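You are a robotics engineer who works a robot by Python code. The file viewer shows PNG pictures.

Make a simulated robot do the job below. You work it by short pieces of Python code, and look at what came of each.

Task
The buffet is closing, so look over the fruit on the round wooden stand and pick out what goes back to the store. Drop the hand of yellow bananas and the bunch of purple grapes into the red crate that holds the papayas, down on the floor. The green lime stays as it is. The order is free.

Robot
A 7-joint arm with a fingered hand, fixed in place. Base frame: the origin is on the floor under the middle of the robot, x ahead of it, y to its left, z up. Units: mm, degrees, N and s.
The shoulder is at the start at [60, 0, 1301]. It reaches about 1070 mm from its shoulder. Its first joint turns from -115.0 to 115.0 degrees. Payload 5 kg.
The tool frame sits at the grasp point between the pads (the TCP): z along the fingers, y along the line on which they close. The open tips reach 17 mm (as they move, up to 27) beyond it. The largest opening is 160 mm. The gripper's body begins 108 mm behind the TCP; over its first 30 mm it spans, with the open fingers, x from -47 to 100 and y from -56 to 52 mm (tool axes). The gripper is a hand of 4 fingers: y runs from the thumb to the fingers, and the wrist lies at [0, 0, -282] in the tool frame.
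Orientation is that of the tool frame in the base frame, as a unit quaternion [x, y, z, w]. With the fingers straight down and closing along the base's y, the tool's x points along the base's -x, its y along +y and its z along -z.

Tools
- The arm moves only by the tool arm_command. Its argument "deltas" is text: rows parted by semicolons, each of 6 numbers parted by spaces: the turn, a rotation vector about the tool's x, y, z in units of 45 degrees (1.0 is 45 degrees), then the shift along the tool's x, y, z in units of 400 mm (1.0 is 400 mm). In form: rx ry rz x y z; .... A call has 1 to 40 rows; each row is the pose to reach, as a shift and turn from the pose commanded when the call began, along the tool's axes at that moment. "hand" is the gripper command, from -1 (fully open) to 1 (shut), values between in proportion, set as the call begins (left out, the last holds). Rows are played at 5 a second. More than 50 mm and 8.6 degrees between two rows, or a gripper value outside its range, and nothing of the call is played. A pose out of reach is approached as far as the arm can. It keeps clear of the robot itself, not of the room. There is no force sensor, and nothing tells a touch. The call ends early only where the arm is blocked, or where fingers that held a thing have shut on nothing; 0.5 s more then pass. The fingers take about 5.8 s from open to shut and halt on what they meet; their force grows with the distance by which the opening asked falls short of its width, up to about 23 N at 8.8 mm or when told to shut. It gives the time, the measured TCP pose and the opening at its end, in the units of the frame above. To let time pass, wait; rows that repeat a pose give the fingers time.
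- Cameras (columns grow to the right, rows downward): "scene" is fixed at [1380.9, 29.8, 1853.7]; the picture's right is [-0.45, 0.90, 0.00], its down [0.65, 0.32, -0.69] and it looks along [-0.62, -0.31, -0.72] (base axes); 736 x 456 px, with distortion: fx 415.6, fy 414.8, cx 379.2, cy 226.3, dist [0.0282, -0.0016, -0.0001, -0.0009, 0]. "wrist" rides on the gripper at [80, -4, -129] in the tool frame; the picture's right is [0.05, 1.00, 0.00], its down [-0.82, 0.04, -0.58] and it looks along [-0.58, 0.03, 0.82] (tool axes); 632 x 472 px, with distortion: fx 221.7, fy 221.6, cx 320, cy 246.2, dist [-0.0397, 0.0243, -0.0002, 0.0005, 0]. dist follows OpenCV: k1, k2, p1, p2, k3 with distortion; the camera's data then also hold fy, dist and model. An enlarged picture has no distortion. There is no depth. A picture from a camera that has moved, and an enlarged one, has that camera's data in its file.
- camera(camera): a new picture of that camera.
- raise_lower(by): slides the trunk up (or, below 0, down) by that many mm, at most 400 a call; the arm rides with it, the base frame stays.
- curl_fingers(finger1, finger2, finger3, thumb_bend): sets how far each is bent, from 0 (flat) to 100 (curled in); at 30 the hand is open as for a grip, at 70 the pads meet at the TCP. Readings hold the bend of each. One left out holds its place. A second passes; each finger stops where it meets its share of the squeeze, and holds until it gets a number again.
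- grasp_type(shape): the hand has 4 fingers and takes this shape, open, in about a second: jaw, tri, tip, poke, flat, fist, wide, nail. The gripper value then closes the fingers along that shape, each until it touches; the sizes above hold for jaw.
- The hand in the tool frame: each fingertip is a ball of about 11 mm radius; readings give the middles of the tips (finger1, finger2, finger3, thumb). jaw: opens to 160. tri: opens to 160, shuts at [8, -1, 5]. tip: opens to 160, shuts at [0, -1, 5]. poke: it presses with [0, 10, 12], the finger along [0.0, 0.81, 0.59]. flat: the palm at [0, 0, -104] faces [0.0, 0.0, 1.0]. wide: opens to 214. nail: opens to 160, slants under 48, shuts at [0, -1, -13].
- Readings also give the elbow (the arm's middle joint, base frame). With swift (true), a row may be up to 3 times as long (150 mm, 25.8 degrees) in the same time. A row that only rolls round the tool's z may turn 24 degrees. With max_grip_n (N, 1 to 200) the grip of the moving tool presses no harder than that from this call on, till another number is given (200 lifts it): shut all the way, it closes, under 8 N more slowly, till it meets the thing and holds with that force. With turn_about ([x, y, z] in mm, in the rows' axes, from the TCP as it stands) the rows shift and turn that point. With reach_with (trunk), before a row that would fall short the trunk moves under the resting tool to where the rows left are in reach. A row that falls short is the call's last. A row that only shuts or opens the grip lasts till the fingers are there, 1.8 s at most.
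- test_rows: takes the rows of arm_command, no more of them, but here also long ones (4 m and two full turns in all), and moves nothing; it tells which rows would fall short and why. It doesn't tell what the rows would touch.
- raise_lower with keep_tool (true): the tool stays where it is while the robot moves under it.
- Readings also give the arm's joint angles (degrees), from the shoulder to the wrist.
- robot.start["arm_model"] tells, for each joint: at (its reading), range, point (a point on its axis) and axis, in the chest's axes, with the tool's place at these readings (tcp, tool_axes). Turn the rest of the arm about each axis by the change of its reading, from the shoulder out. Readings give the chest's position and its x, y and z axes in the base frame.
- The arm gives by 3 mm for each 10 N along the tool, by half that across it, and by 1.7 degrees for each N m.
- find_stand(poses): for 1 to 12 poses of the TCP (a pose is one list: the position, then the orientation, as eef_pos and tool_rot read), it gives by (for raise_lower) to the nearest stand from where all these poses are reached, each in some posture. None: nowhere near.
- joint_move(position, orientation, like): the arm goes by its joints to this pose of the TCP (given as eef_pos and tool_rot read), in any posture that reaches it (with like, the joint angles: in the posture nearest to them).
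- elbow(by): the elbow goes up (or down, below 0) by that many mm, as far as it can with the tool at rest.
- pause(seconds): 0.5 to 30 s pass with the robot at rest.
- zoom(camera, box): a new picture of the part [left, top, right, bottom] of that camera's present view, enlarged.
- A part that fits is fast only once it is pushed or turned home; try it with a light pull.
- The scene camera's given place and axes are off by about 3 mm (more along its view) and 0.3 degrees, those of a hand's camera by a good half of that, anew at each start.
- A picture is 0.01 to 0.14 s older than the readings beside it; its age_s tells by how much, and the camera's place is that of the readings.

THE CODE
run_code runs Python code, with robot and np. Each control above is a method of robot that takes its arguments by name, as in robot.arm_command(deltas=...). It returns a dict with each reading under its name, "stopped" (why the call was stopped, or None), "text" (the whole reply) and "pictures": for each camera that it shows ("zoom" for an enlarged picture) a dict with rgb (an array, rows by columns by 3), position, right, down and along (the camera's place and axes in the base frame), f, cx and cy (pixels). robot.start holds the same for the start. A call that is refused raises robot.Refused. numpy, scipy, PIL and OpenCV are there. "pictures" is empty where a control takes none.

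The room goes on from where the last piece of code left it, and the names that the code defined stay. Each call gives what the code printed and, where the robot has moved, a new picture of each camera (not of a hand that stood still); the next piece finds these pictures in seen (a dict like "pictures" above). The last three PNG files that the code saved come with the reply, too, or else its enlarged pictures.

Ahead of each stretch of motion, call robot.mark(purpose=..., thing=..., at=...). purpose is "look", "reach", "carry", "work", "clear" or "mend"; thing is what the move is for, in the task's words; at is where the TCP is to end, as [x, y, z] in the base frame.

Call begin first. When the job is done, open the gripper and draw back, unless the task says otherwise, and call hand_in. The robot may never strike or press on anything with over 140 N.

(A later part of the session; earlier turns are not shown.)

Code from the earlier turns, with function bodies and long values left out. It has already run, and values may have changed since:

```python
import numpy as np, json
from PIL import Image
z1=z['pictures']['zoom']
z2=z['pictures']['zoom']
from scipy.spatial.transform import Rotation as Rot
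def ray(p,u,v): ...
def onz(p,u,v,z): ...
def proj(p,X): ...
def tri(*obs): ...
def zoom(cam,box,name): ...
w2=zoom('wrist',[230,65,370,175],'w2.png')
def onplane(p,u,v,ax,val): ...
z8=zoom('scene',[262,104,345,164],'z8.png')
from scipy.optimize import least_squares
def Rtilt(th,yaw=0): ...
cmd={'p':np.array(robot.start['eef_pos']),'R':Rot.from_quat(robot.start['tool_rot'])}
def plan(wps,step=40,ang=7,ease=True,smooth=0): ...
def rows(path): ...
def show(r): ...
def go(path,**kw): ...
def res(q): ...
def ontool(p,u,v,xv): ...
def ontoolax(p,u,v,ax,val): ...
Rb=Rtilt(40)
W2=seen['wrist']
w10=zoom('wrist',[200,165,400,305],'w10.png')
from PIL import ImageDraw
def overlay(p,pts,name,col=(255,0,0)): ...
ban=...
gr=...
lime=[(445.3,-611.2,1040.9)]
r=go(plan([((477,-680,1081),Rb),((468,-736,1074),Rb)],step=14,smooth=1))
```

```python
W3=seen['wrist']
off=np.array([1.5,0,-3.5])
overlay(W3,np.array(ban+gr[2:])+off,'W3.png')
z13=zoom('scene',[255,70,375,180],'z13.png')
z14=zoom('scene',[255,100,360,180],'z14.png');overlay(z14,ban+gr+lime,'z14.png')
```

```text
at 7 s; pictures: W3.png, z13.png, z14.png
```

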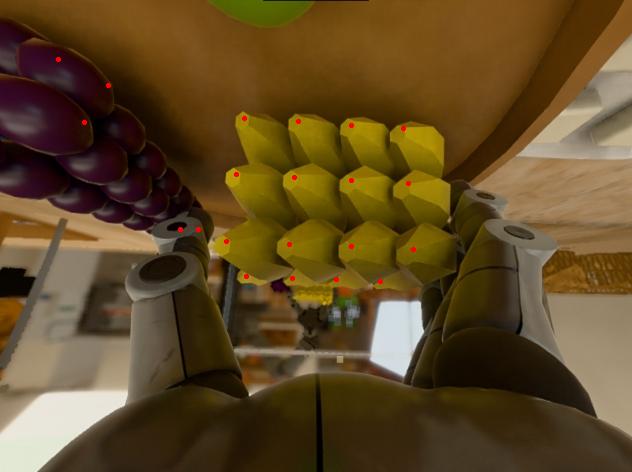

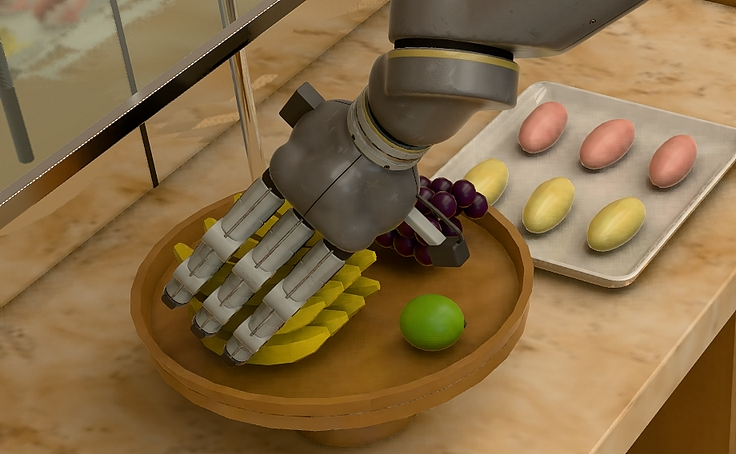

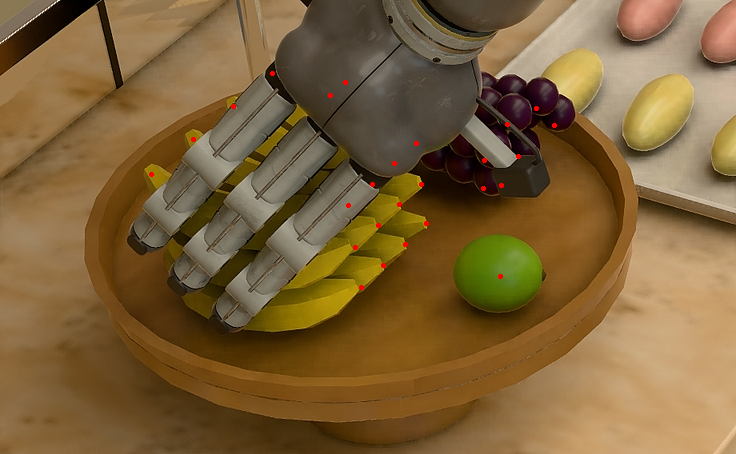

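```python
robot.mark(purpose='reach',thing='hand of yellow bananas',at=[468,-736,1074])
r=go([(cmd['p'],cmd['R'])],hand=1)
print(r['text'])
```

```text
{'stopped': None, 'clock': 9.5, 'eef_pos': [467.4, -736.4, 1073.9], 'tool_rot': [0.664, 0.664, -0.244, 0.241], 'finger_gap': 136.1, 'shape': 'jaw', 'bend': [38.0, 32.0, 38.0, 37.0], 'fingertips': [[30.5, 74.6, 6.2], [-0.6, 84.6, 7.7], [-29.9, 73.8, 5.7], [0.2, -75.3, 6.7]], 'joint angles': [41.9, 58.0, -20.8, 68.8, -26.5, 28.8, -40.4], 'elbow': [307.9, -243.4, 1475.9], "joints allow a turn about the tool's z of": [270.0, -150.0], 'trunk travel left (down, up)': [-910.0, 80.0], 'chest position': [1.1, 0.4, 1299.1]}
clock: 9.5
eef_pos: [467.4, -736.4, 1073.9]
tool_rot: [0.664, 0.664, -0.244, 0.241]
finger_gap: 136.1
shape: jaw
bend: [38.0, 32.0, 38.0, 37.0]
fingertips: [[30.5, 74.6, 6.2], [-0.6, 84.6, 7.7], [-29.9, 73.8, 5.7], [0.2, -75.3, 6.7]]
joint angles: [41.9, 58.0, -20.8, 68.8, -26.5, 28.8, -40.4]
elbow: [307.9, -243.4, 1475.9]
joints allow a turn about the tool's z of: [270.0, -150.0]
trunk travel left (down, up): [-910.0, 80.0]
chest position: [1.1, 0.4, 1299.1]
chest axes: [[1.0, 0.0001, -0.0003], [-0.0001, 1.0, 0.0], [0.0003, 0.0, 1.0]]
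at 10 s; pictures: scene, wrist
```

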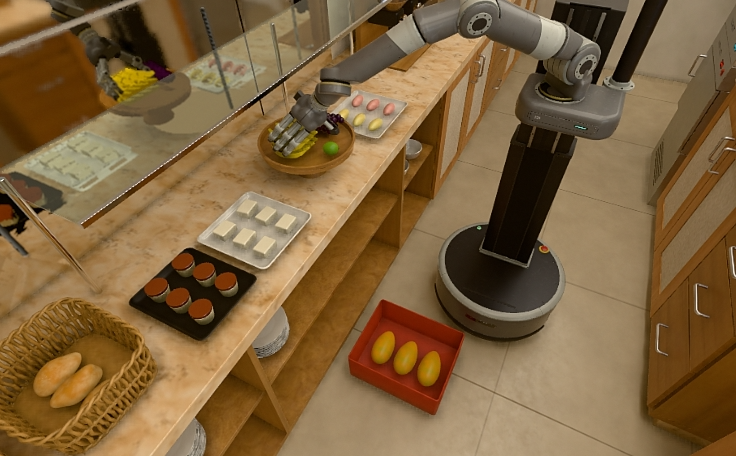

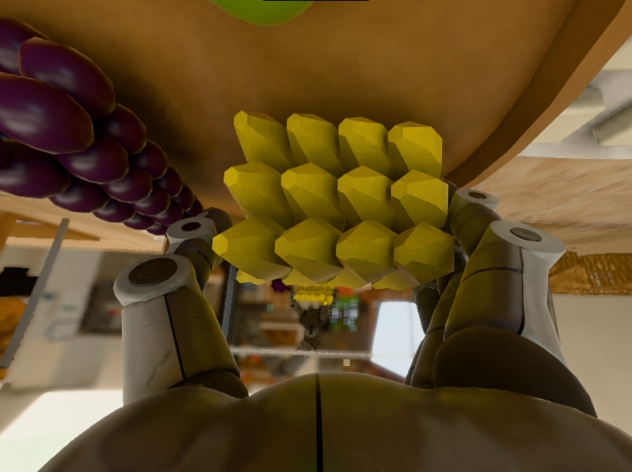

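```python
W4=seen['wrist']
robot.mark(purpose='carry',thing='hand of yellow bananas',at=[468,-712,1112])
r=go(plan([((468,-712,1112),Rb)],step=16))
```

```text
{'stopped': None, 'clock': 11.0, 'eef_pos': [469.0, -713.1, 1109.6], 'tool_rot': [0.663, 0.665, -0.242, 0.243], 'finger_gap': 135.6, 'shape': 'jaw', 'bend': [38.0, 33.0, 38.0, 37.0], 'fingertips': [[30.5, 74.6, 6.2], [-0.6, 84.6, 7.7], [-29.9, 73.8, 5.7], [0.4, -75.2, 6.5]], 'joint angles': [39.4, 52.2, -21.9, 74.4, -27.1, 29.2, -40.2], 'elbow': [303.5, -221.6, 1506.5], "joints allow a turn about the tool's z of": [270.0, -150.0], 'trunk travel left (down, up)': [-910.0, 80.0], 'chest position': [0.6, -1.1, 1300.6]}
at 11 s; pictures: scene, wrist
```

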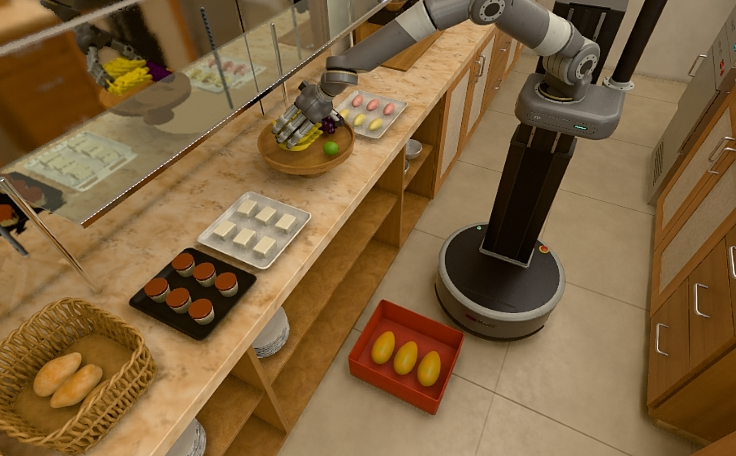

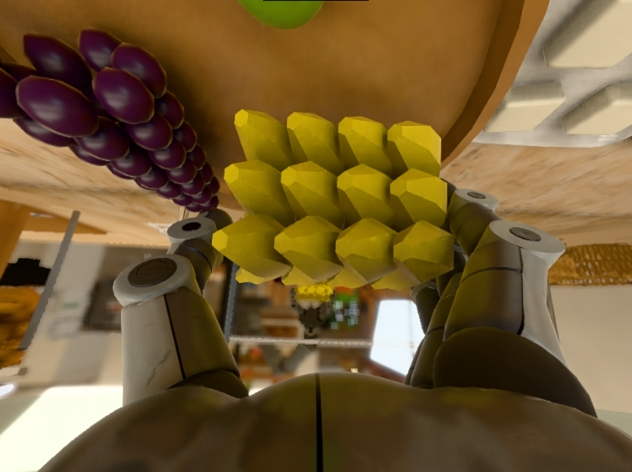

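```python
for zend in (520,620,720):
    pa=plan([((478,-645,1160),Rb),((550,-340,1160),Rb),((550,-313,1000),Rb),((550,-313,zend),Rb)],step=42,smooth=1.5)
    print(zend,len(pa),robot.test_rows(deltas=rows(pa))['text'])
print(robot.find_stand(poses=[[550,-313,140,*Rb.as_quat()]])['text'])
print(np.array([p for p,R in pa]).round())
```

```text
520 27 would fall short: row 26, 27 (row 26: the arm would meet the robot's body; short by 17.0 mm and 0.0 degrees; the last pose is in reach with the trunk moved by -50.0 mm; with reach_with the robot looks for a place from which the rows are in reach)
fingertips at the last pose, as now bent (base frame): [[624.0, -295.0, 496.0], [634.0, -318.0, 515.0], [623.0, -341.0, 534.0], [473.0, -317.0, 516.0]]
620 25 every row is in reach
fingertips at the last pose, as now bent (base frame): [[624.0, -295.0, 596.0], [634.0, -318.0, 615.0], [623.0, -341.0, 634.0], [473.0, -317.0, 616.0]]
720 22 every row is in reach
fingertips at the last pose, as now bent (base frame): [[624.0, -295.0, 696.0], [634.0, -318.0, 715.0], [623.0, -341.0, 734.0], [473.0, -317.0, 716.0]]
by: -600.0
[[ 470. -701. 1120.]
 [ 473. -678. 1136.]
 [ 480. -641. 1150.]
 [ 488. -603. 1159.]
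 [ 497. -563. 1160.]
 [ 507. -522. 1160.]
 [ 517. -481. 1160.]
 [ 526. -440. 1160.]
 [ 536. -399. 1160.]
 [ 544. -366. 1151.]
 [ 548. -342. 1130.]
 [ 550. -329. 1096.]
 [ 550. -322. 1055.]
 [ 550. -317. 1013.]
 [ 550. -314.  972.]
 [ 550. -313.  930.]
 [ 550. -313.  888.]
 [ 550. -313.  846.]
 [ 550. -313.  804.]
 [ 550. -313.  762.]
 [ 550. -313.  734.]
 [ 550. -313.  720.]]
at 11 s; pictures: scene, wrist
```

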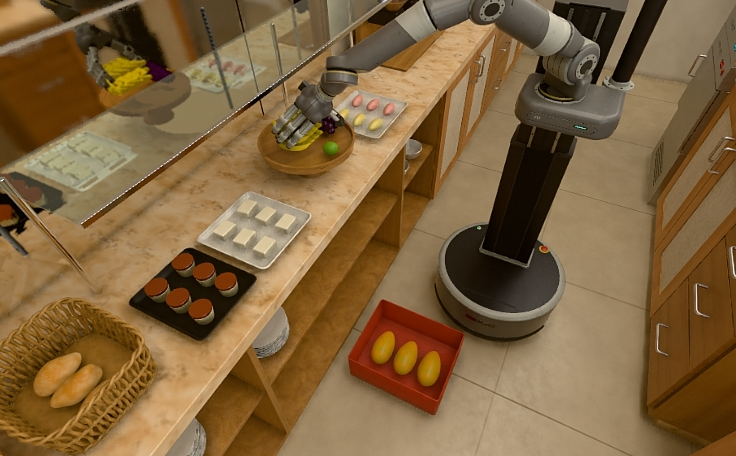

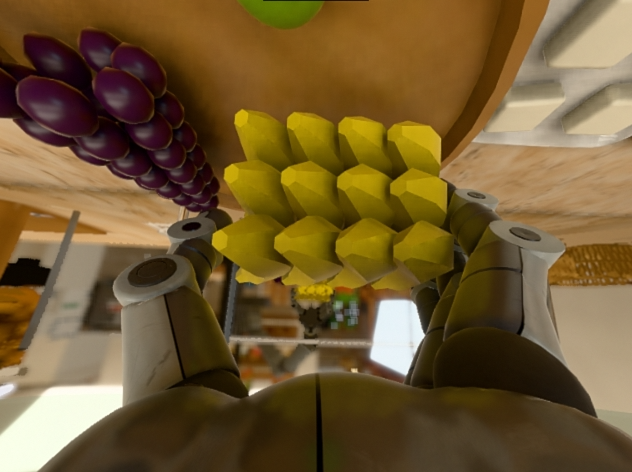

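```python
W5=seen['wrist']
robot.mark(purpose='carry',thing='hand of yellow bananas',at=[550,-313,145])
r=go(plan([((478,-655,1152),Rb),((540,-380,1150),Rb),((550,-313,1000),Rb)],step=38,smooth=1.5))
z15=zoom('scene',[262,104,345,164],'z15.png')
```

```text
{'stopped': None, 'clock': 14.7, 'eef_pos': [549.7, -313.3, 999.2], 'tool_rot': [0.663, 0.665, -0.242, 0.243], 'finger_gap': 134.4, 'shape': 'jaw', 'bend': [38.0, 33.0, 38.0, 37.0], 'fingertips': [[30.5, 74.6, 6.2], [-0.4, 84.6, 7.0], [-29.9, 73.8, 5.7], [0.4, -75.2, 6.5]], 'joint angles': [-16.9, 52.8, -39.4, 109.8, -33.0, 23.8, 11.1], 'elbow': [379.5, 73.6, 1510.3], "joints allow a turn about the tool's z of": [250.0, -200.0], 'trunk travel left (down, up)': [-910.0, 80.0], 'chest position': [0.2, -0.4, 1300.1]}
at 15 s; pictures: scene, wrist, z15.png
```

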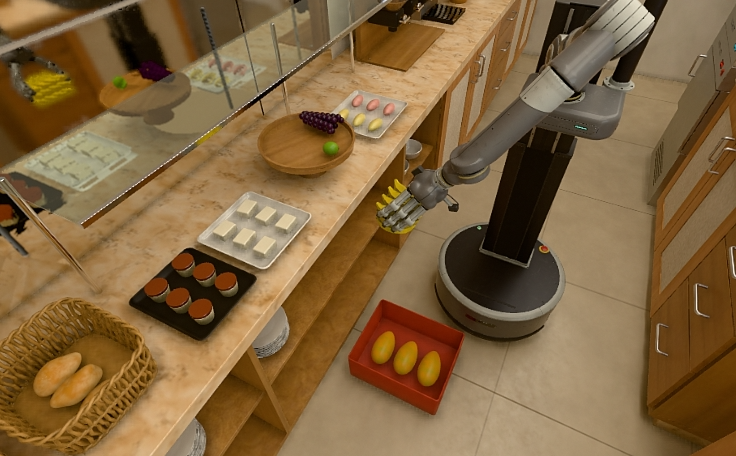

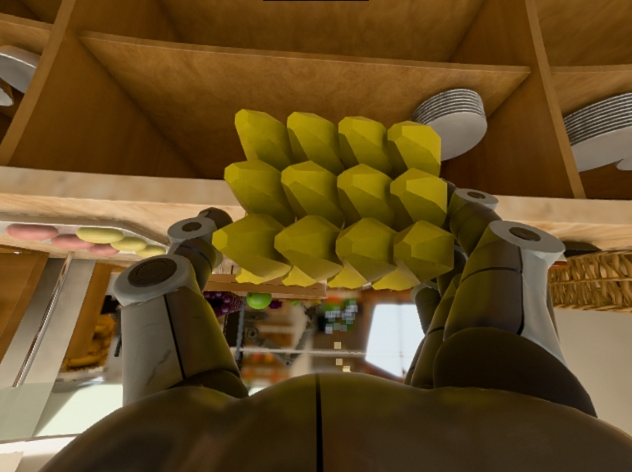

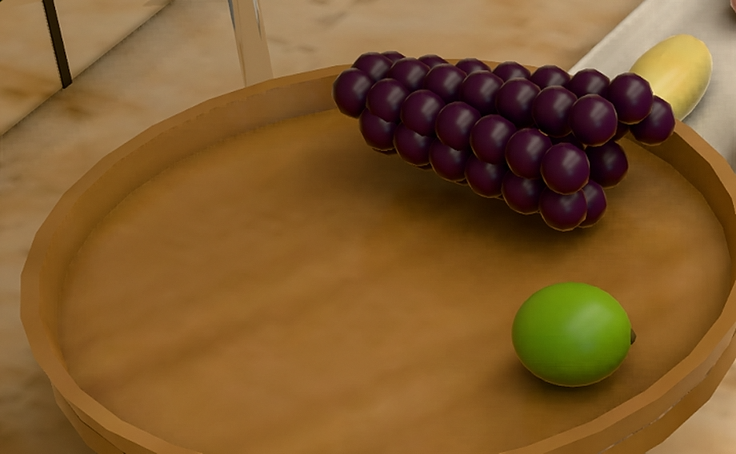

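```python
def trunk(by):
    r=robot.raise_lower(by=by)
    cmd['p']=cmd['p']+np.array([0,0,by])
    if r['stopped'] or np.linalg.norm(cmd['p']-r['eef_pos'])>8:
        print('!!',r['text']);cmd['p']=np.array(r['eef_pos'])
    show(r);return r
robot.mark(purpose='carry',thing='hand of yellow bananas',at=[550,-313,145])
r=trunk(-400)
if r['stopped'] is None and r['finger_gap']>125: r=trunk(-330)
```

```text
{'stopped': None, 'clock': 20.1, 'eef_pos': [548.9, -312.6, 599.6], 'tool_rot': [0.664, 0.665, -0.243, 0.241], 'finger_gap': 134.7, 'shape': 'jaw', 'bend': [38.0, 33.0, 38.0, 37.0], 'fingertips': [[30.5, 74.6, 6.2], [0.0, 86.1, 7.7], [-29.9, 73.8, 5.7], [0.4, -75.2, 6.5]], 'joint angles': [-17.1, 52.8, -39.6, 109.8, -32.4, 23.8, 10.5], 'elbow': [377.6, 73.5, 1109.0], 'trunk travel left (down, up)': [-510.0, 480.0], 'chest position': [-0.1, -0.7, 899.3]}
{'stopped': None, 'clock': 24.6, 'eef_pos': [550.0, -313.8, 270.7], 'tool_rot': [0.664, 0.665, -0.243, 0.241], 'finger_gap': 135.0, 'shape': 'jaw', 'bend': [38.0, 32.0, 38.0, 37.0], 'fingertips': [[30.5, 74.6, 6.2], [0.4, 85.8, 6.4], [-29.9, 73.8, 5.7], [0.4, -75.2, 6.5]], 'joint angles': [-17.0, 52.8, -39.6, 109.7, -32.3, 23.8, 10.3], 'elbow': [379.9, 70.2, 779.9], 'trunk travel left (down, up)': [-180.0, 810.0], 'chest position': [1.0, 0.7, 572.2]}
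at 25 s; pictures: scene, wrist
```

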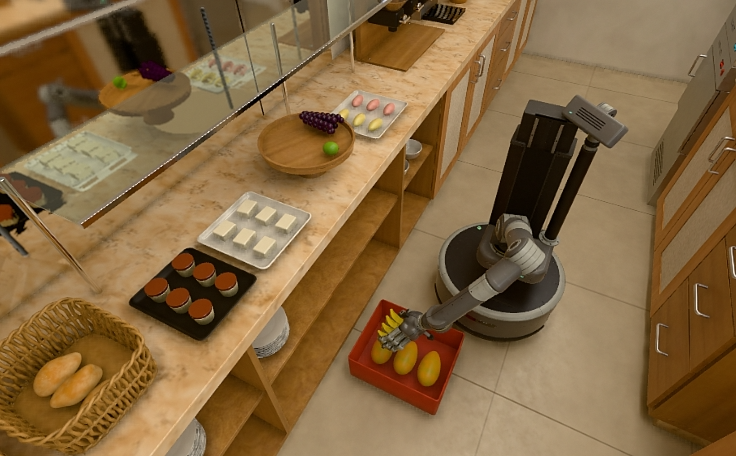

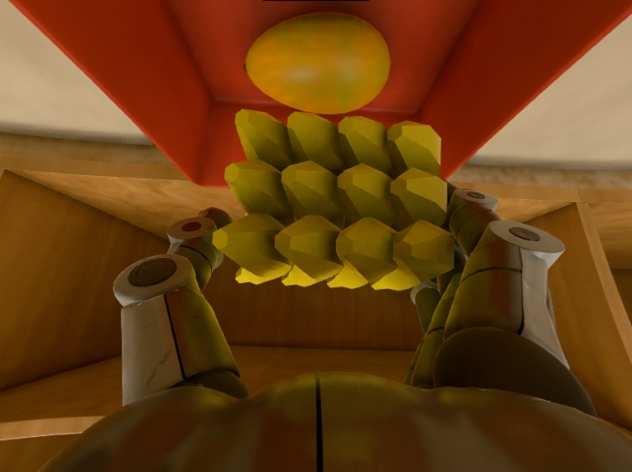

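```python
W6=seen['wrist']
w11=zoom('wrist',[190,0,460,200],'w11.png')
w2b=w2
print('stem',tri((W6,245,67),(w2,222,166)))
print('centre',tri((W6,319,66),(w2,230,246),(z2,280,204)))
print('floor corner',tri((W6,214,100),(w2,154,86),(z2,279,103)),tri((W6,417,113),(w2,178,376)))
# tangent rays in the y-z plane for papaya 1
def tang(obs,x0):
    def res(q):
        out=[]
        for p,u,v in obs:
            o,d=ray(p,u,v);o=o[1:];d=d[1:]/np.linalg.norm(d[1:]);e=q[:2]-o
            out.append(abs(e[0]*d[1]-e[1]*d[0])-q[2])
        return out
    s=least_squares(res,x0);return s.x.round(1),s.fun.round(1)
print(tang([(W6,330,12.5),(W6,328,114),(w2,192,250),(w2,269,262)],[-360,55,45]))
z16=zoom('scene',[330,285,490,425],'z16.png')
```

```text
stem (array([ 457.5, -365.8,   56.2]), [0.2, 0.2])
centre (array([ 541.8, -364.4,   50.8]), [1.7, 2.4, 3.6])
floor corner (array([ 382. , -446.4,   23.5]), [3.2, 2.2, 4.7]) (array([ 704.5, -448.6,   16.4]), [1.9, 1.9])
(array([-360.9,   57.5,   45.7]), array([-1.6, -1.1,  1.1,  1.7]))
at 25 s; pictures: w11.png, z16.png
```

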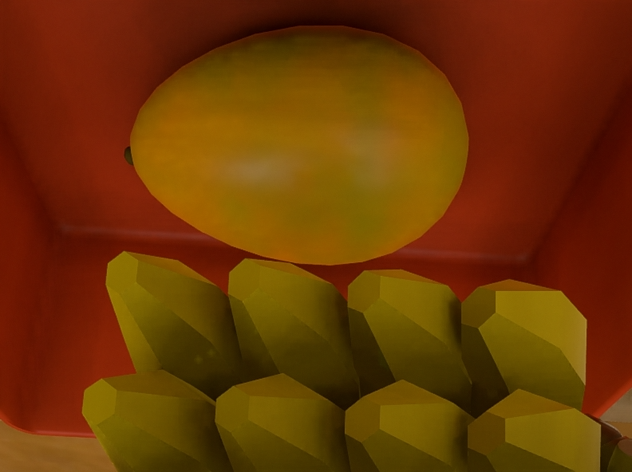

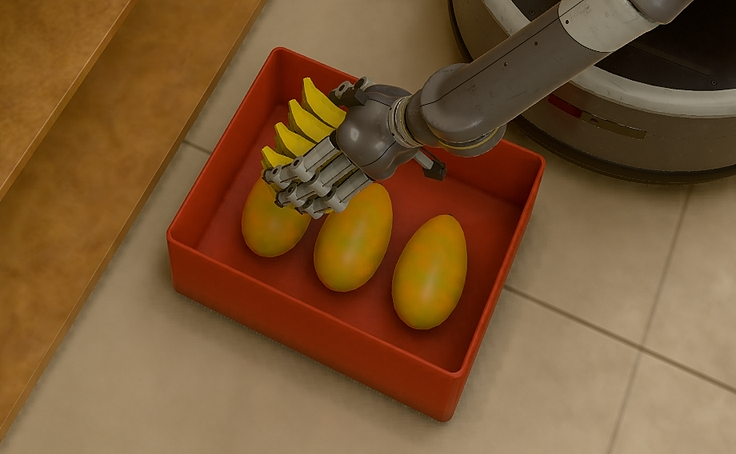

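```python
robot.mark(purpose='carry',thing='hand of yellow bananas',at=[554,-313,148])
r=go(plan([((554,-313,154),Rb)],step=28))
z17=zoom('scene',[330,285,490,425],'z17.png')
w12=zoom('wrist',[150,0,500,260],'w12.png')
```

```text
{'stopped': None, 'clock': 26.6, 'eef_pos': [554.4, -313.8, 153.7], 'tool_rot': [0.664, 0.665, -0.242, 0.241], 'finger_gap': 135.0, 'shape': 'jaw', 'bend': [38.0, 32.0, 38.0, 37.0], 'fingertips': [[30.5, 74.6, 6.2], [0.4, 85.8, 6.4], [-29.9, 73.8, 5.7], [0.4, -75.2, 6.5]], 'joint angles': [-15.6, 69.1, -37.1, 102.7, -27.5, 16.5, 18.9], 'elbow': [426.8, 78.7, 679.7], "joints allow a turn about the tool's z of": [240.0, -220.0], 'trunk travel left (down, up)': [-180.0, 810.0], 'chest position': [1.0, 0.7, 572.2]}
at 27 s; pictures: scene, wrist, z17.png, w12.png
```

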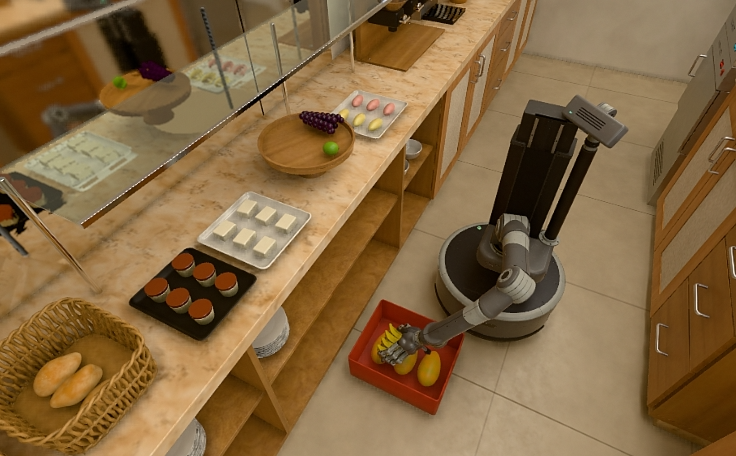

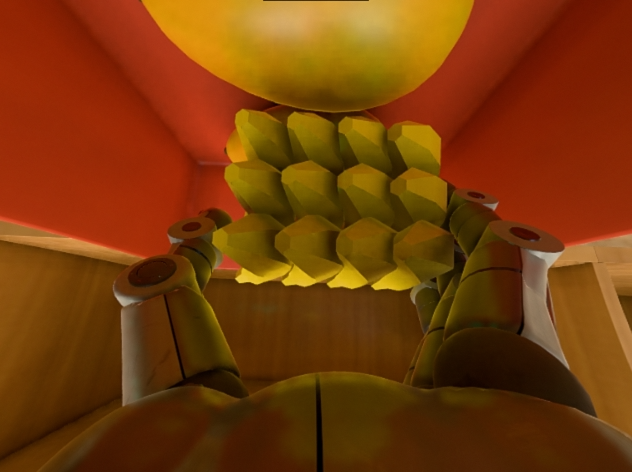

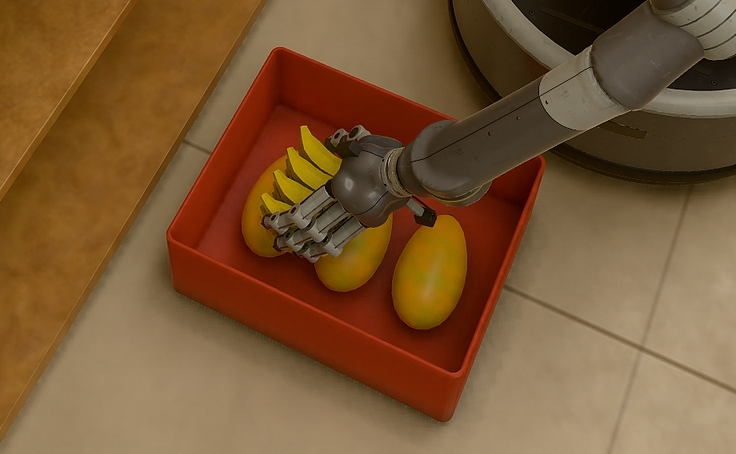

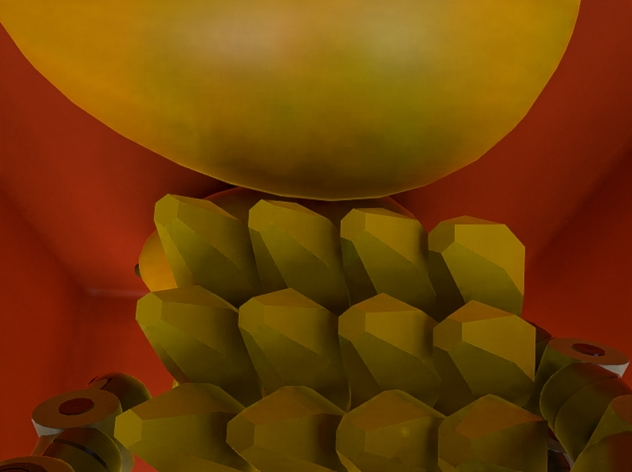

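```python
robot.mark(purpose='carry',thing='hand of yellow bananas',at=[554,-313,147])
r=go(plan([((554,-313,147),Rb)],step=4,ease=False))
robot.mark(purpose='clear',thing='hand of yellow bananas',at=[554,-313,147])
r=go([(cmd['p'],cmd['R'])],hand=-1)
z18=zoom('scene',[330,285,490,425],'z18.png')
```

```text
{'stopped': None, 'clock': 27.4, 'eef_pos': [554.2, -313.8, 149.3], 'tool_rot': [0.664, 0.666, -0.239, 0.24], 'finger_gap': 135.3, 'shape': 'jaw', 'bend': [38.0, 32.0, 38.0, 37.0], 'fingertips': [[30.5, 74.6, 6.2], [-0.7, 86.8, 7.3], [-29.9, 73.8, 5.7], [0.4, -75.2, 6.5]], 'joint angles': [-15.3, 69.5, -36.9, 102.4, -27.4, 16.2, 19.1], 'elbow': [425.9, 73.6, 675.9], "joints allow a turn about the tool's z of": [240.0, -220.0], 'trunk travel left (down, up)': [-180.0, 810.0], 'chest position': [0.8, 0.8, 572.3]}
{'stopped': None, 'clock': 28.8, 'eef_pos': [552.6, -312.8, 147.1], 'tool_rot': [0.664, 0.666, -0.241, 0.241], 'finger_gap': 159.6, 'shape': 'jaw', 'bend': [30.0, 30.0, 30.0, 29.0], 'fingertips': [[29.4, 89.4, 6.9], [0.5, 90.7, 6.2], [-29.7, 90.4, 5.4], [0.3, -93.1, 4.2]], 'joint angles': [-15.5, 69.9, -36.9, 102.2, -27.3, 16.2, 19.2], 'elbow': [425.8, 79.1, 671.0], "joints allow a turn about the tool's z of": [240.0, -220.0], 'trunk travel left (down, up)': [-180.0, 810.0], 'chest position': [0.8, 0.8, 572.2]}
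at 29 s; pictures: scene, wrist, z18.png
```

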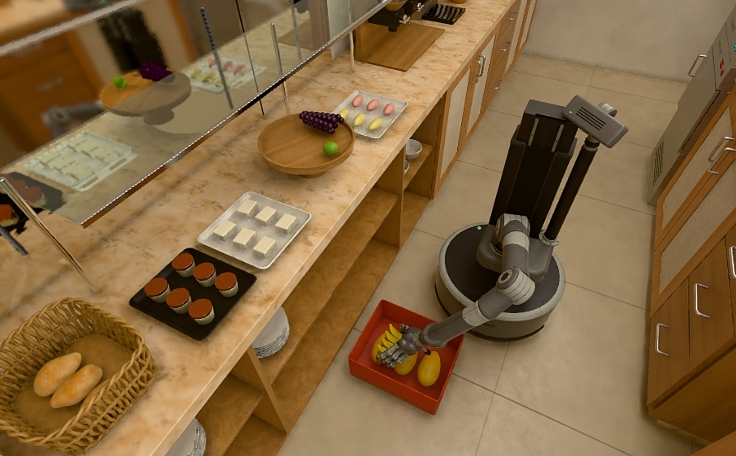

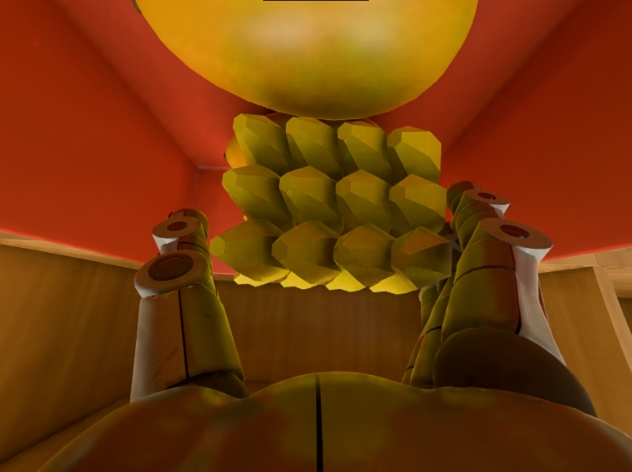

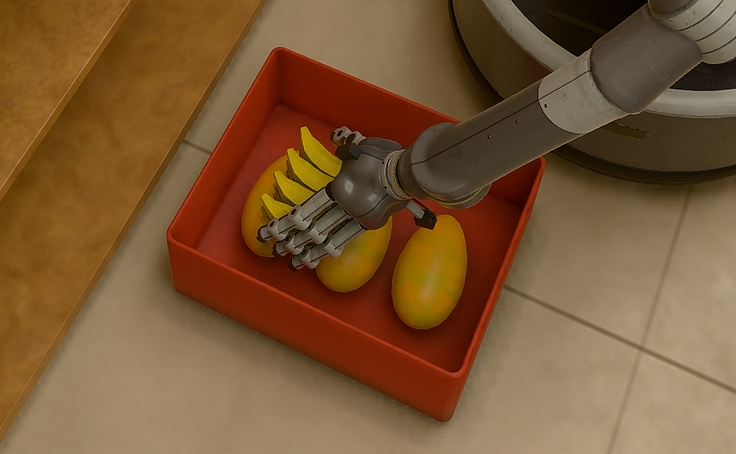

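```python
robot.mark(purpose='clear',thing='hand of yellow bananas',at=[540,-300,400])
r=go(plan([((555,-298,220),Rb),((530,-300,400),Rb)],step=40,smooth=1))
z19=zoom('scene',[330,285,490,425],'z19.png')
z20=zoom('scene',[290,100,355,145],'z20.png')
```

```text
{'stopped': None, 'clock': 31.1, 'eef_pos': [527.2, -301.3, 401.6], 'tool_rot': [0.664, 0.666, -0.241, 0.241], 'finger_gap': 159.6, 'shape': 'jaw', 'bend': [30.0, 30.0, 30.0, 28.0], 'fingertips': [[29.4, 89.4, 6.9], [-0.3, 90.6, 6.0], [-29.7, 90.4, 5.4], [0.3, -93.1, 4.2]], 'joint angles': [-22.7, 34.5, -45.0, 115.0, -38.4, 36.4, 0.0], 'elbow': [295.1, 67.6, 874.9], "joints allow a turn about the tool's z of": [270.0, -190.0], 'trunk travel left (down, up)': [-180.0, 810.0], 'chest position': [-0.4, -0.6, 571.1]}
at 31 s; pictures: scene, wrist, z19.png, z20.png
```

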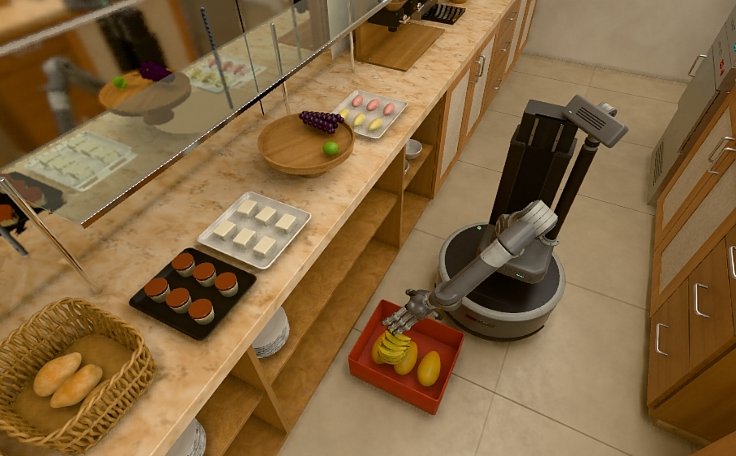

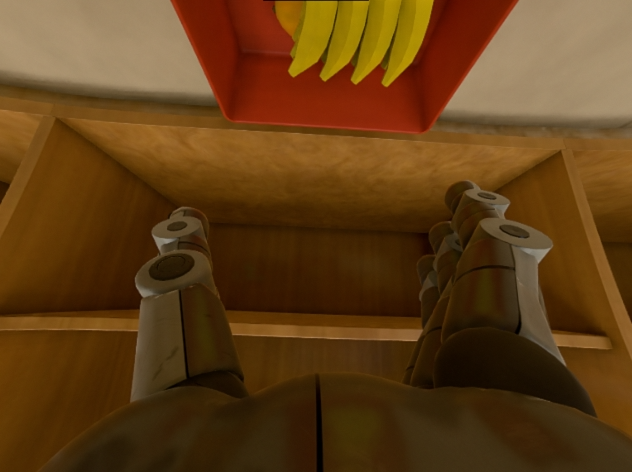

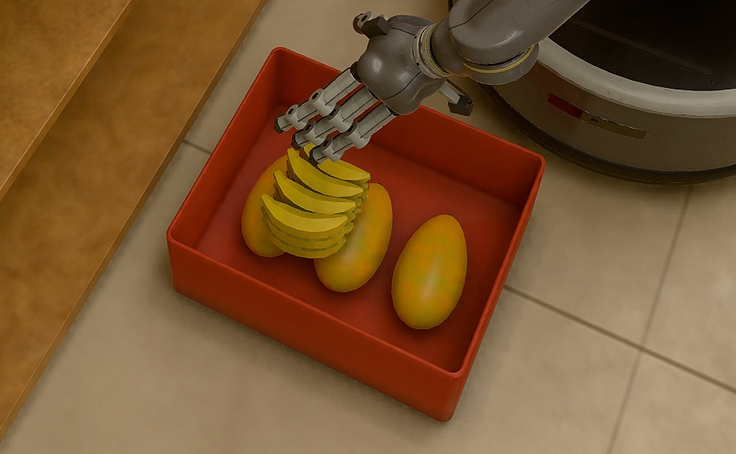

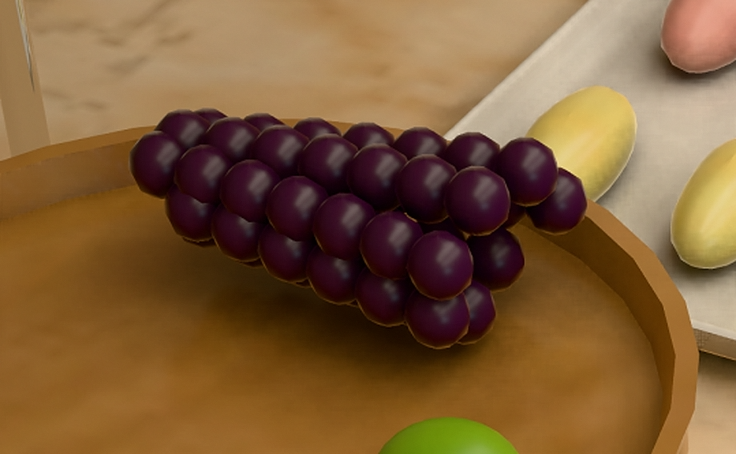

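```python
old=[(645,133),(621,110),(582,131),(552,179),(550,218),(574,214),(597,175),(347,92),(368,75)]
new=[(651,121),(629,97),(593,119),(565,167),(563,206),(584,202),(604,163),(353,92),(372,73)]
gr2=np.array([np.array(g)+onz(z15,*n,g[2])-onz(z8,*o,g[2]) for g,o,n in zip(gr,old,new)])
print(gr2.round(1))
overlay(W5,gr2+off,'W5.png')
robot.mark(purpose='reach',thing='bunch of purple grapes',at=[339,-705,1050])
r=trunk(400)
if r['stopped'] is None: r=trunk(330)
```

```text
[[ 306.5 -651.2 1056.9]
 [ 317.4 -655.2 1074.2]
 [ 346.  -656.8 1078.2]
 [ 368.3 -659.1 1065.9]
 [ 368.9 -661.7 1045.4]
 [ 348.1 -664.4 1034.8]
 [ 322.1 -668.7 1038.8]
 [ 358.6 -779.2 1064.9]
 [ 342.1 -779.7 1066.3]]
{'stopped': None, 'clock': 36.5, 'eef_pos': [527.5, -300.5, 800.5], 'tool_rot': [0.664, 0.666, -0.241, 0.241], 'finger_gap': 159.6, 'shape': 'jaw', 'bend': [30.0, 30.0, 30.0, 28.0], 'fingertips': [[29.4, 89.4, 6.9], [-0.3, 90.6, 6.0], [-29.7, 90.4, 5.4], [0.3, -93.1, 4.2]], 'joint angles': [-22.6, 34.5, -44.8, 115.0, -38.7, 36.5, 0.3], 'elbow': [293.5, 67.6, 1275.5], 'trunk travel left (down, up)': [-580.0, 410.0], 'chest position': [-0.2, 0.6, 970.2]}
{'stopped': None, 'clock': 40.9, 'eef_pos': [529.2, -300.2, 1129.1], 'tool_rot': [0.664, 0.666, -0.241, 0.241], 'finger_gap': 159.6, 'shape': 'jaw', 'bend': [30.0, 30.0, 30.0, 28.0], 'fingertips': [[29.4, 89.4, 6.9], [-0.3, 90.6, 6.0], [-29.7, 90.4, 5.4], [0.3, -93.1, 4.2]], 'joint angles': [-22.6, 34.6, -44.8, 115.0, -38.6, 36.4, 0.3], 'elbow': [295.7, 67.2, 1602.6], 'trunk travel left (down, up)': [-910.0, 80.0], 'chest position': [0.3, 1.1, 1300.0]}
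at 41 s; pictures: scene, wrist, W5.png
```

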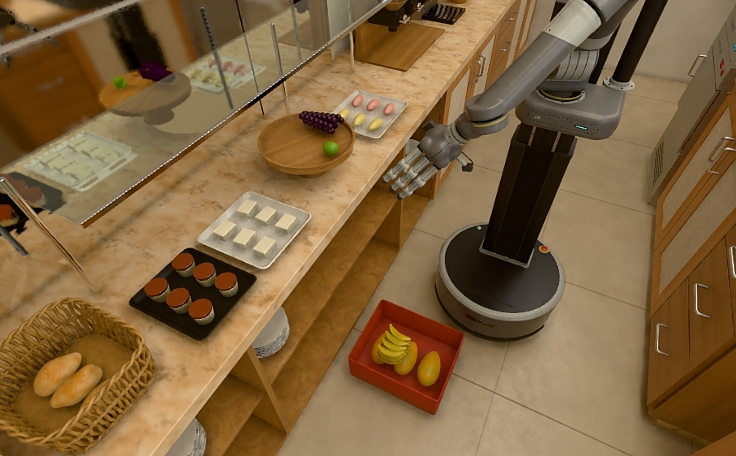

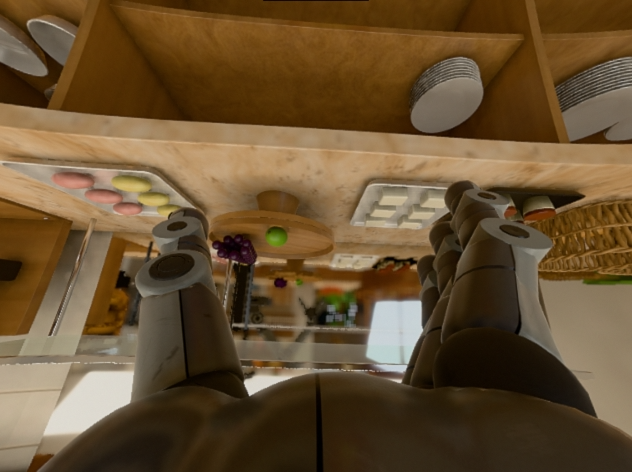

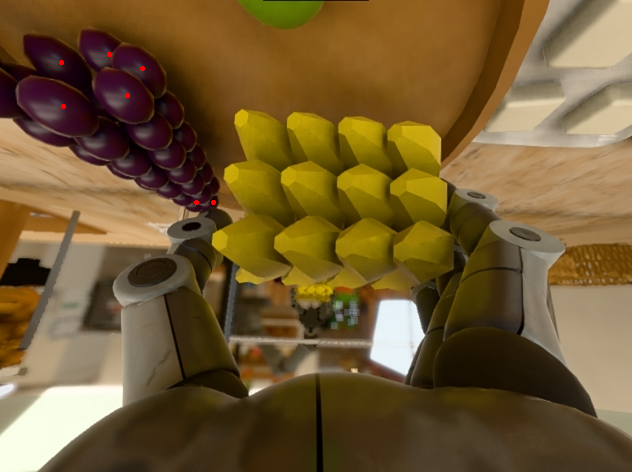

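```python
Rg=Rtilt(30,4.5)
G=np.array([344,-708,1053.])
pre=G-95*Rg.apply([0,0,1])
pa=plan([((380,-560,1150),Rtilt(32,3.5)),(pre,Rg)],step=45,smooth=1)
t=robot.test_rows(deltas=rows(pa+[(G,Rg)]))['text'];print(t)
if t.startswith('every row'):
    robot.mark(purpose='reach',thing='bunch of purple grapes',at=list(map(float,G)))
    r=go(pa,hand=-0.45)
```

```text
every row is in reach
fingertips at the last pose, as now bent (base frame): [[431.0, -679.0, 1032.0], [433.0, -705.0, 1048.0], [435.0, -730.0, 1063.0], [251.0, -718.0, 1050.0]]
{'stopped': None, 'clock': 43.8, 'eef_pos': [339.6, -662.8, 1133.9], 'tool_rot': [0.656, 0.709, -0.176, 0.19], 'finger_gap': 115.8, 'shape': 'jaw', 'bend': [41.0, 41.0, 41.0, 42.0], 'fingertips': [[30.7, 67.4, 7.2], [0.1, 67.6, 7.1], [-31.0, 67.2, 7.3], [-0.3, -69.4, 3.8]], 'joint angles': [54.6, 35.6, -10.9, 93.5, -20.2, 28.0, -62.9], 'elbow': [201.3, -213.1, 1594.7], "joints allow a turn about the tool's z of": [310.0, -130.0], 'trunk travel left (down, up)': [-910.0, 80.0], 'chest position': [0.4, 0.7, 1299.8]}
at 44 s; pictures: scene, wrist
```

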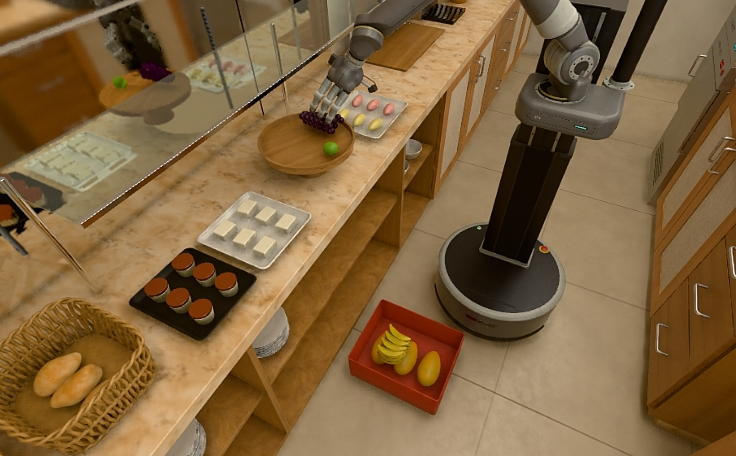

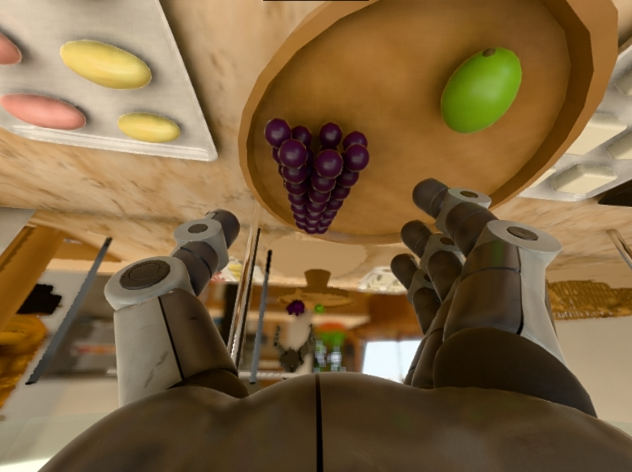

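```python
W7=seen['wrist']
w13=zoom('wrist',[230,105,410,245],'w13.png');overlay(w13,np.r_[gr2+off,[G]],'w13.png')
for a,b in [((328,164),(60,105)),((356,157),(124,95)),((354,143),(140,68)),((330,134),(103,52))]:
    print(tri((W7,*a),(W5,*b)))
```

```text
(array([ 344.2, -659.1, 1073.7]), [1.4, 1.4])
(array([ 367.6, -660.1, 1062.3]), [0.7, 0.7])
(array([ 367.8, -663.7, 1040.8]), [1.2, 1.2])
(array([ 346.5, -665.1, 1031.4]), [1.2, 1.2])
at 44 s; pictures: w13.png
```

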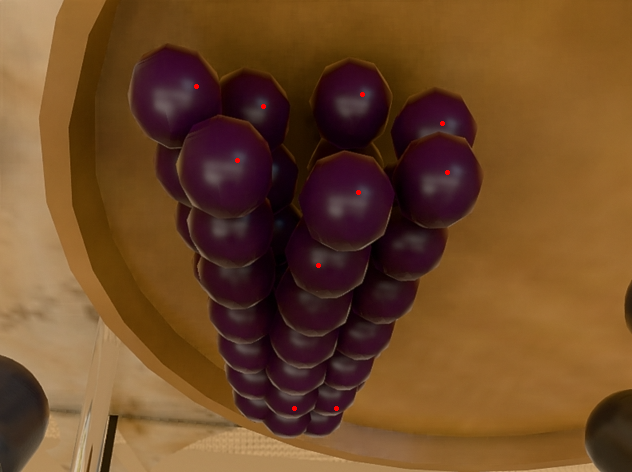

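```python
G=np.array([341.5,-706,1052.])
robot.mark(purpose='reach',thing='bunch of purple grapes',at=list(map(float,G)))
r=go(plan([(G,Rg)],step=28))
if r['stopped'] is None and np.linalg.norm(np.array(r['eef_pos'])-G)<4:
    r=go([(cmd['p'],cmd['R'])],hand=1,max_grip_n=16)
```

```text
{'stopped': None, 'clock': 45.4, 'eef_pos': [340.0, -708.0, 1052.1], 'tool_rot': [0.656, 0.709, -0.176, 0.191], 'finger_gap': 115.8, 'shape': 'jaw', 'bend': [41.0, 41.0, 41.0, 42.0], 'fingertips': [[30.7, 67.4, 7.2], [-0.2, 69.1, 6.8], [-31.0, 67.2, 7.3], [-0.3, -69.4, 3.8]], 'joint angles': [58.1, 47.8, -9.5, 85.3, -18.5, 22.9, -62.1], 'elbow': [220.1, -268.0, 1533.2], "joints allow a turn about the tool's z of": [300.0, -140.0], 'trunk travel left (down, up)': [-910.0, 80.0], 'chest position': [0.2, 1.0, 1299.8]}
{'stopped': None, 'clock': 48.7, 'eef_pos': [339.9, -708.3, 1051.7], 'tool_rot': [0.656, 0.709, -0.177, 0.19], 'finger_gap': 56.9, 'shape': 'jaw', 'bend': [54.0, 57.0, 59.0, 55.0], 'fingertips': [[29.7, 43.3, 5.7], [0.1, 36.8, 6.7], [-30.2, 33.1, 6.5], [0.2, -42.4, 4.1]], 'joint angles': [58.0, 47.8, -9.5, 85.3, -18.5, 22.9, -62.1], 'elbow': [220.1, -268.0, 1533.2], "joints allow a turn about the tool's z of": [300.0, -140.0], 'trunk travel left (down, up)': [-910.0, 80.0], 'chest position': [0.4, 0.7, 1299.8]}
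at 49 s; pictures: scene, wrist
```

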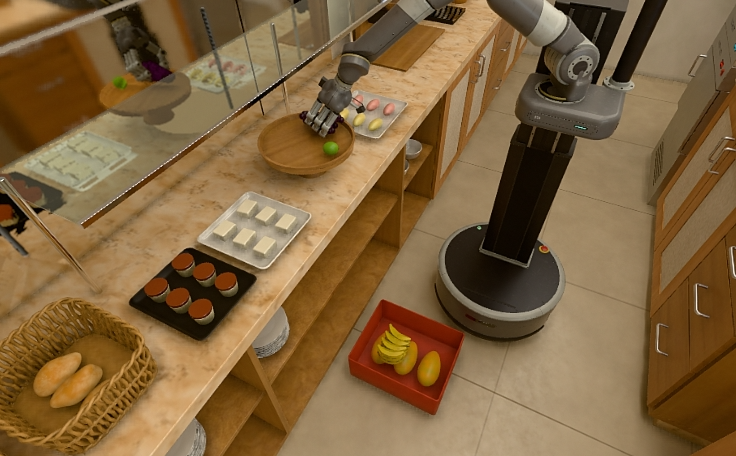

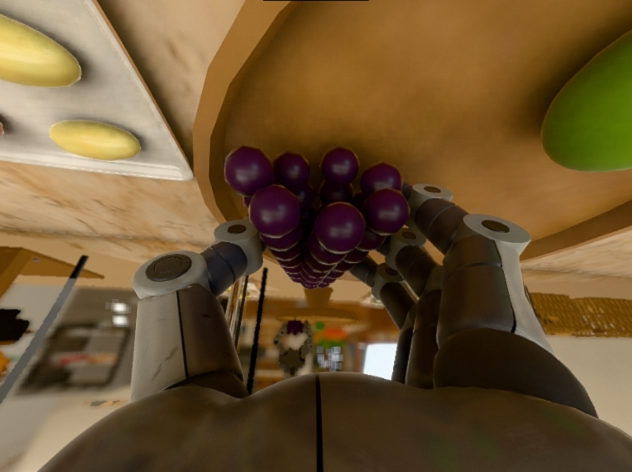

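```python
W8=seen['wrist'];pG=np.array(r['eef_pos']);RG=Rot.from_quat(r['tool_rot'])
z21=zoom('scene',[290,95,360,150],'z21.png')
robot.mark(purpose='carry',thing='bunch of purple grapes',at=[340,-680,1095])
r=go(plan([((340,-680,1095),Rg)],step=18))
z22=zoom('scene',[290,95,360,150],'z22.png')
```

```text
{'stopped': None, 'clock': 50.2, 'eef_pos': [339.4, -680.0, 1095.1], 'tool_rot': [0.656, 0.709, -0.177, 0.19], 'finger_gap': 55.5, 'shape': 'jaw', 'bend': [55.0, 57.0, 60.0, 55.0], 'fingertips': [[30.1, 41.3, 6.0], [-0.6, 36.3, 5.5], [-29.9, 32.0, 6.0], [0.5, -41.9, 3.8]], 'joint angles': [56.0, 41.0, -10.4, 90.8, -19.3, 24.6, -61.9], 'elbow': [211.8, -240.5, 1566.2], "joints allow a turn about the tool's z of": [300.0, -140.0], 'trunk travel left (down, up)': [-910.0, 80.0], 'chest position': [-0.3, -0.6, 1300.7]}
at 50 s; pictures: scene, wrist, z21.png, z22.png
```

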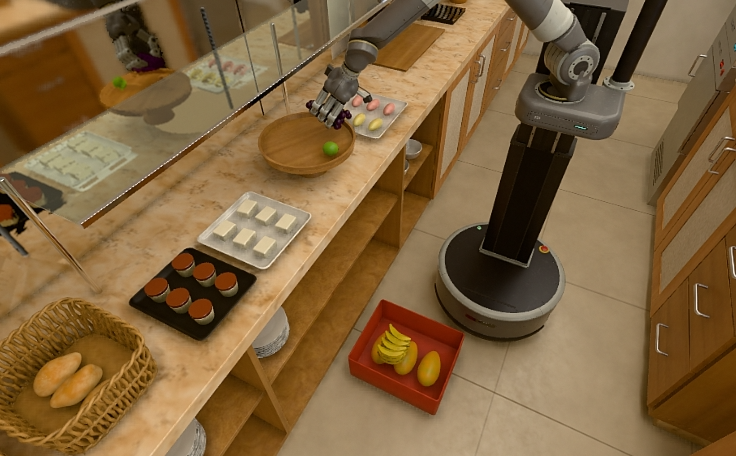

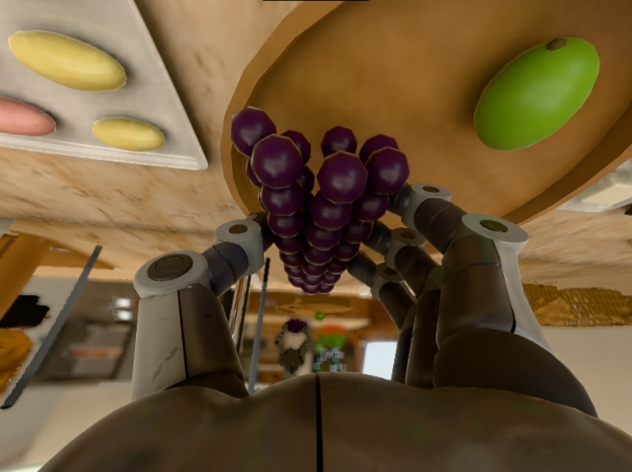

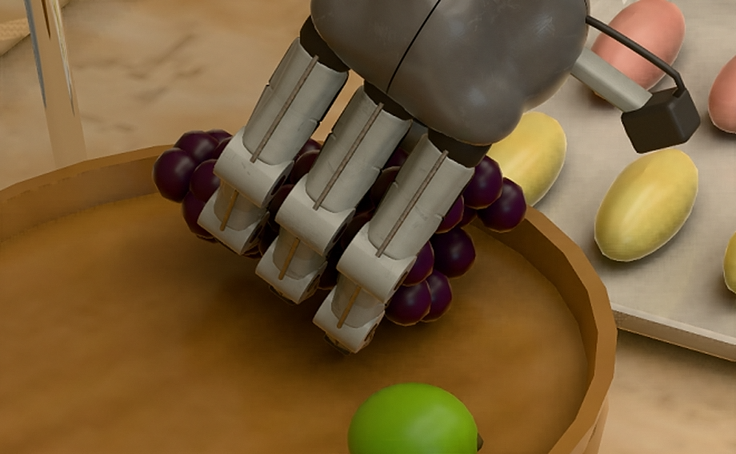

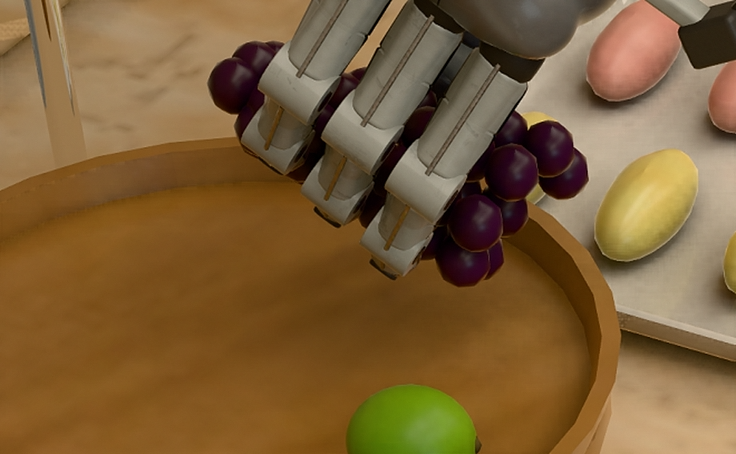

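```python
W9=seen['wrist']
z23=zoom('scene',[245,90,375,190],'z23.png')
Image.fromarray(((z23['rgb'].astype(float)+z1['rgb'])/2).astype(np.uint8)).save('blend.png')
w14=zoom('wrist',[200,90,460,310],'w14.png')
```

```text
at 50 s; pictures: z23.png, blend.png, w14.png
```

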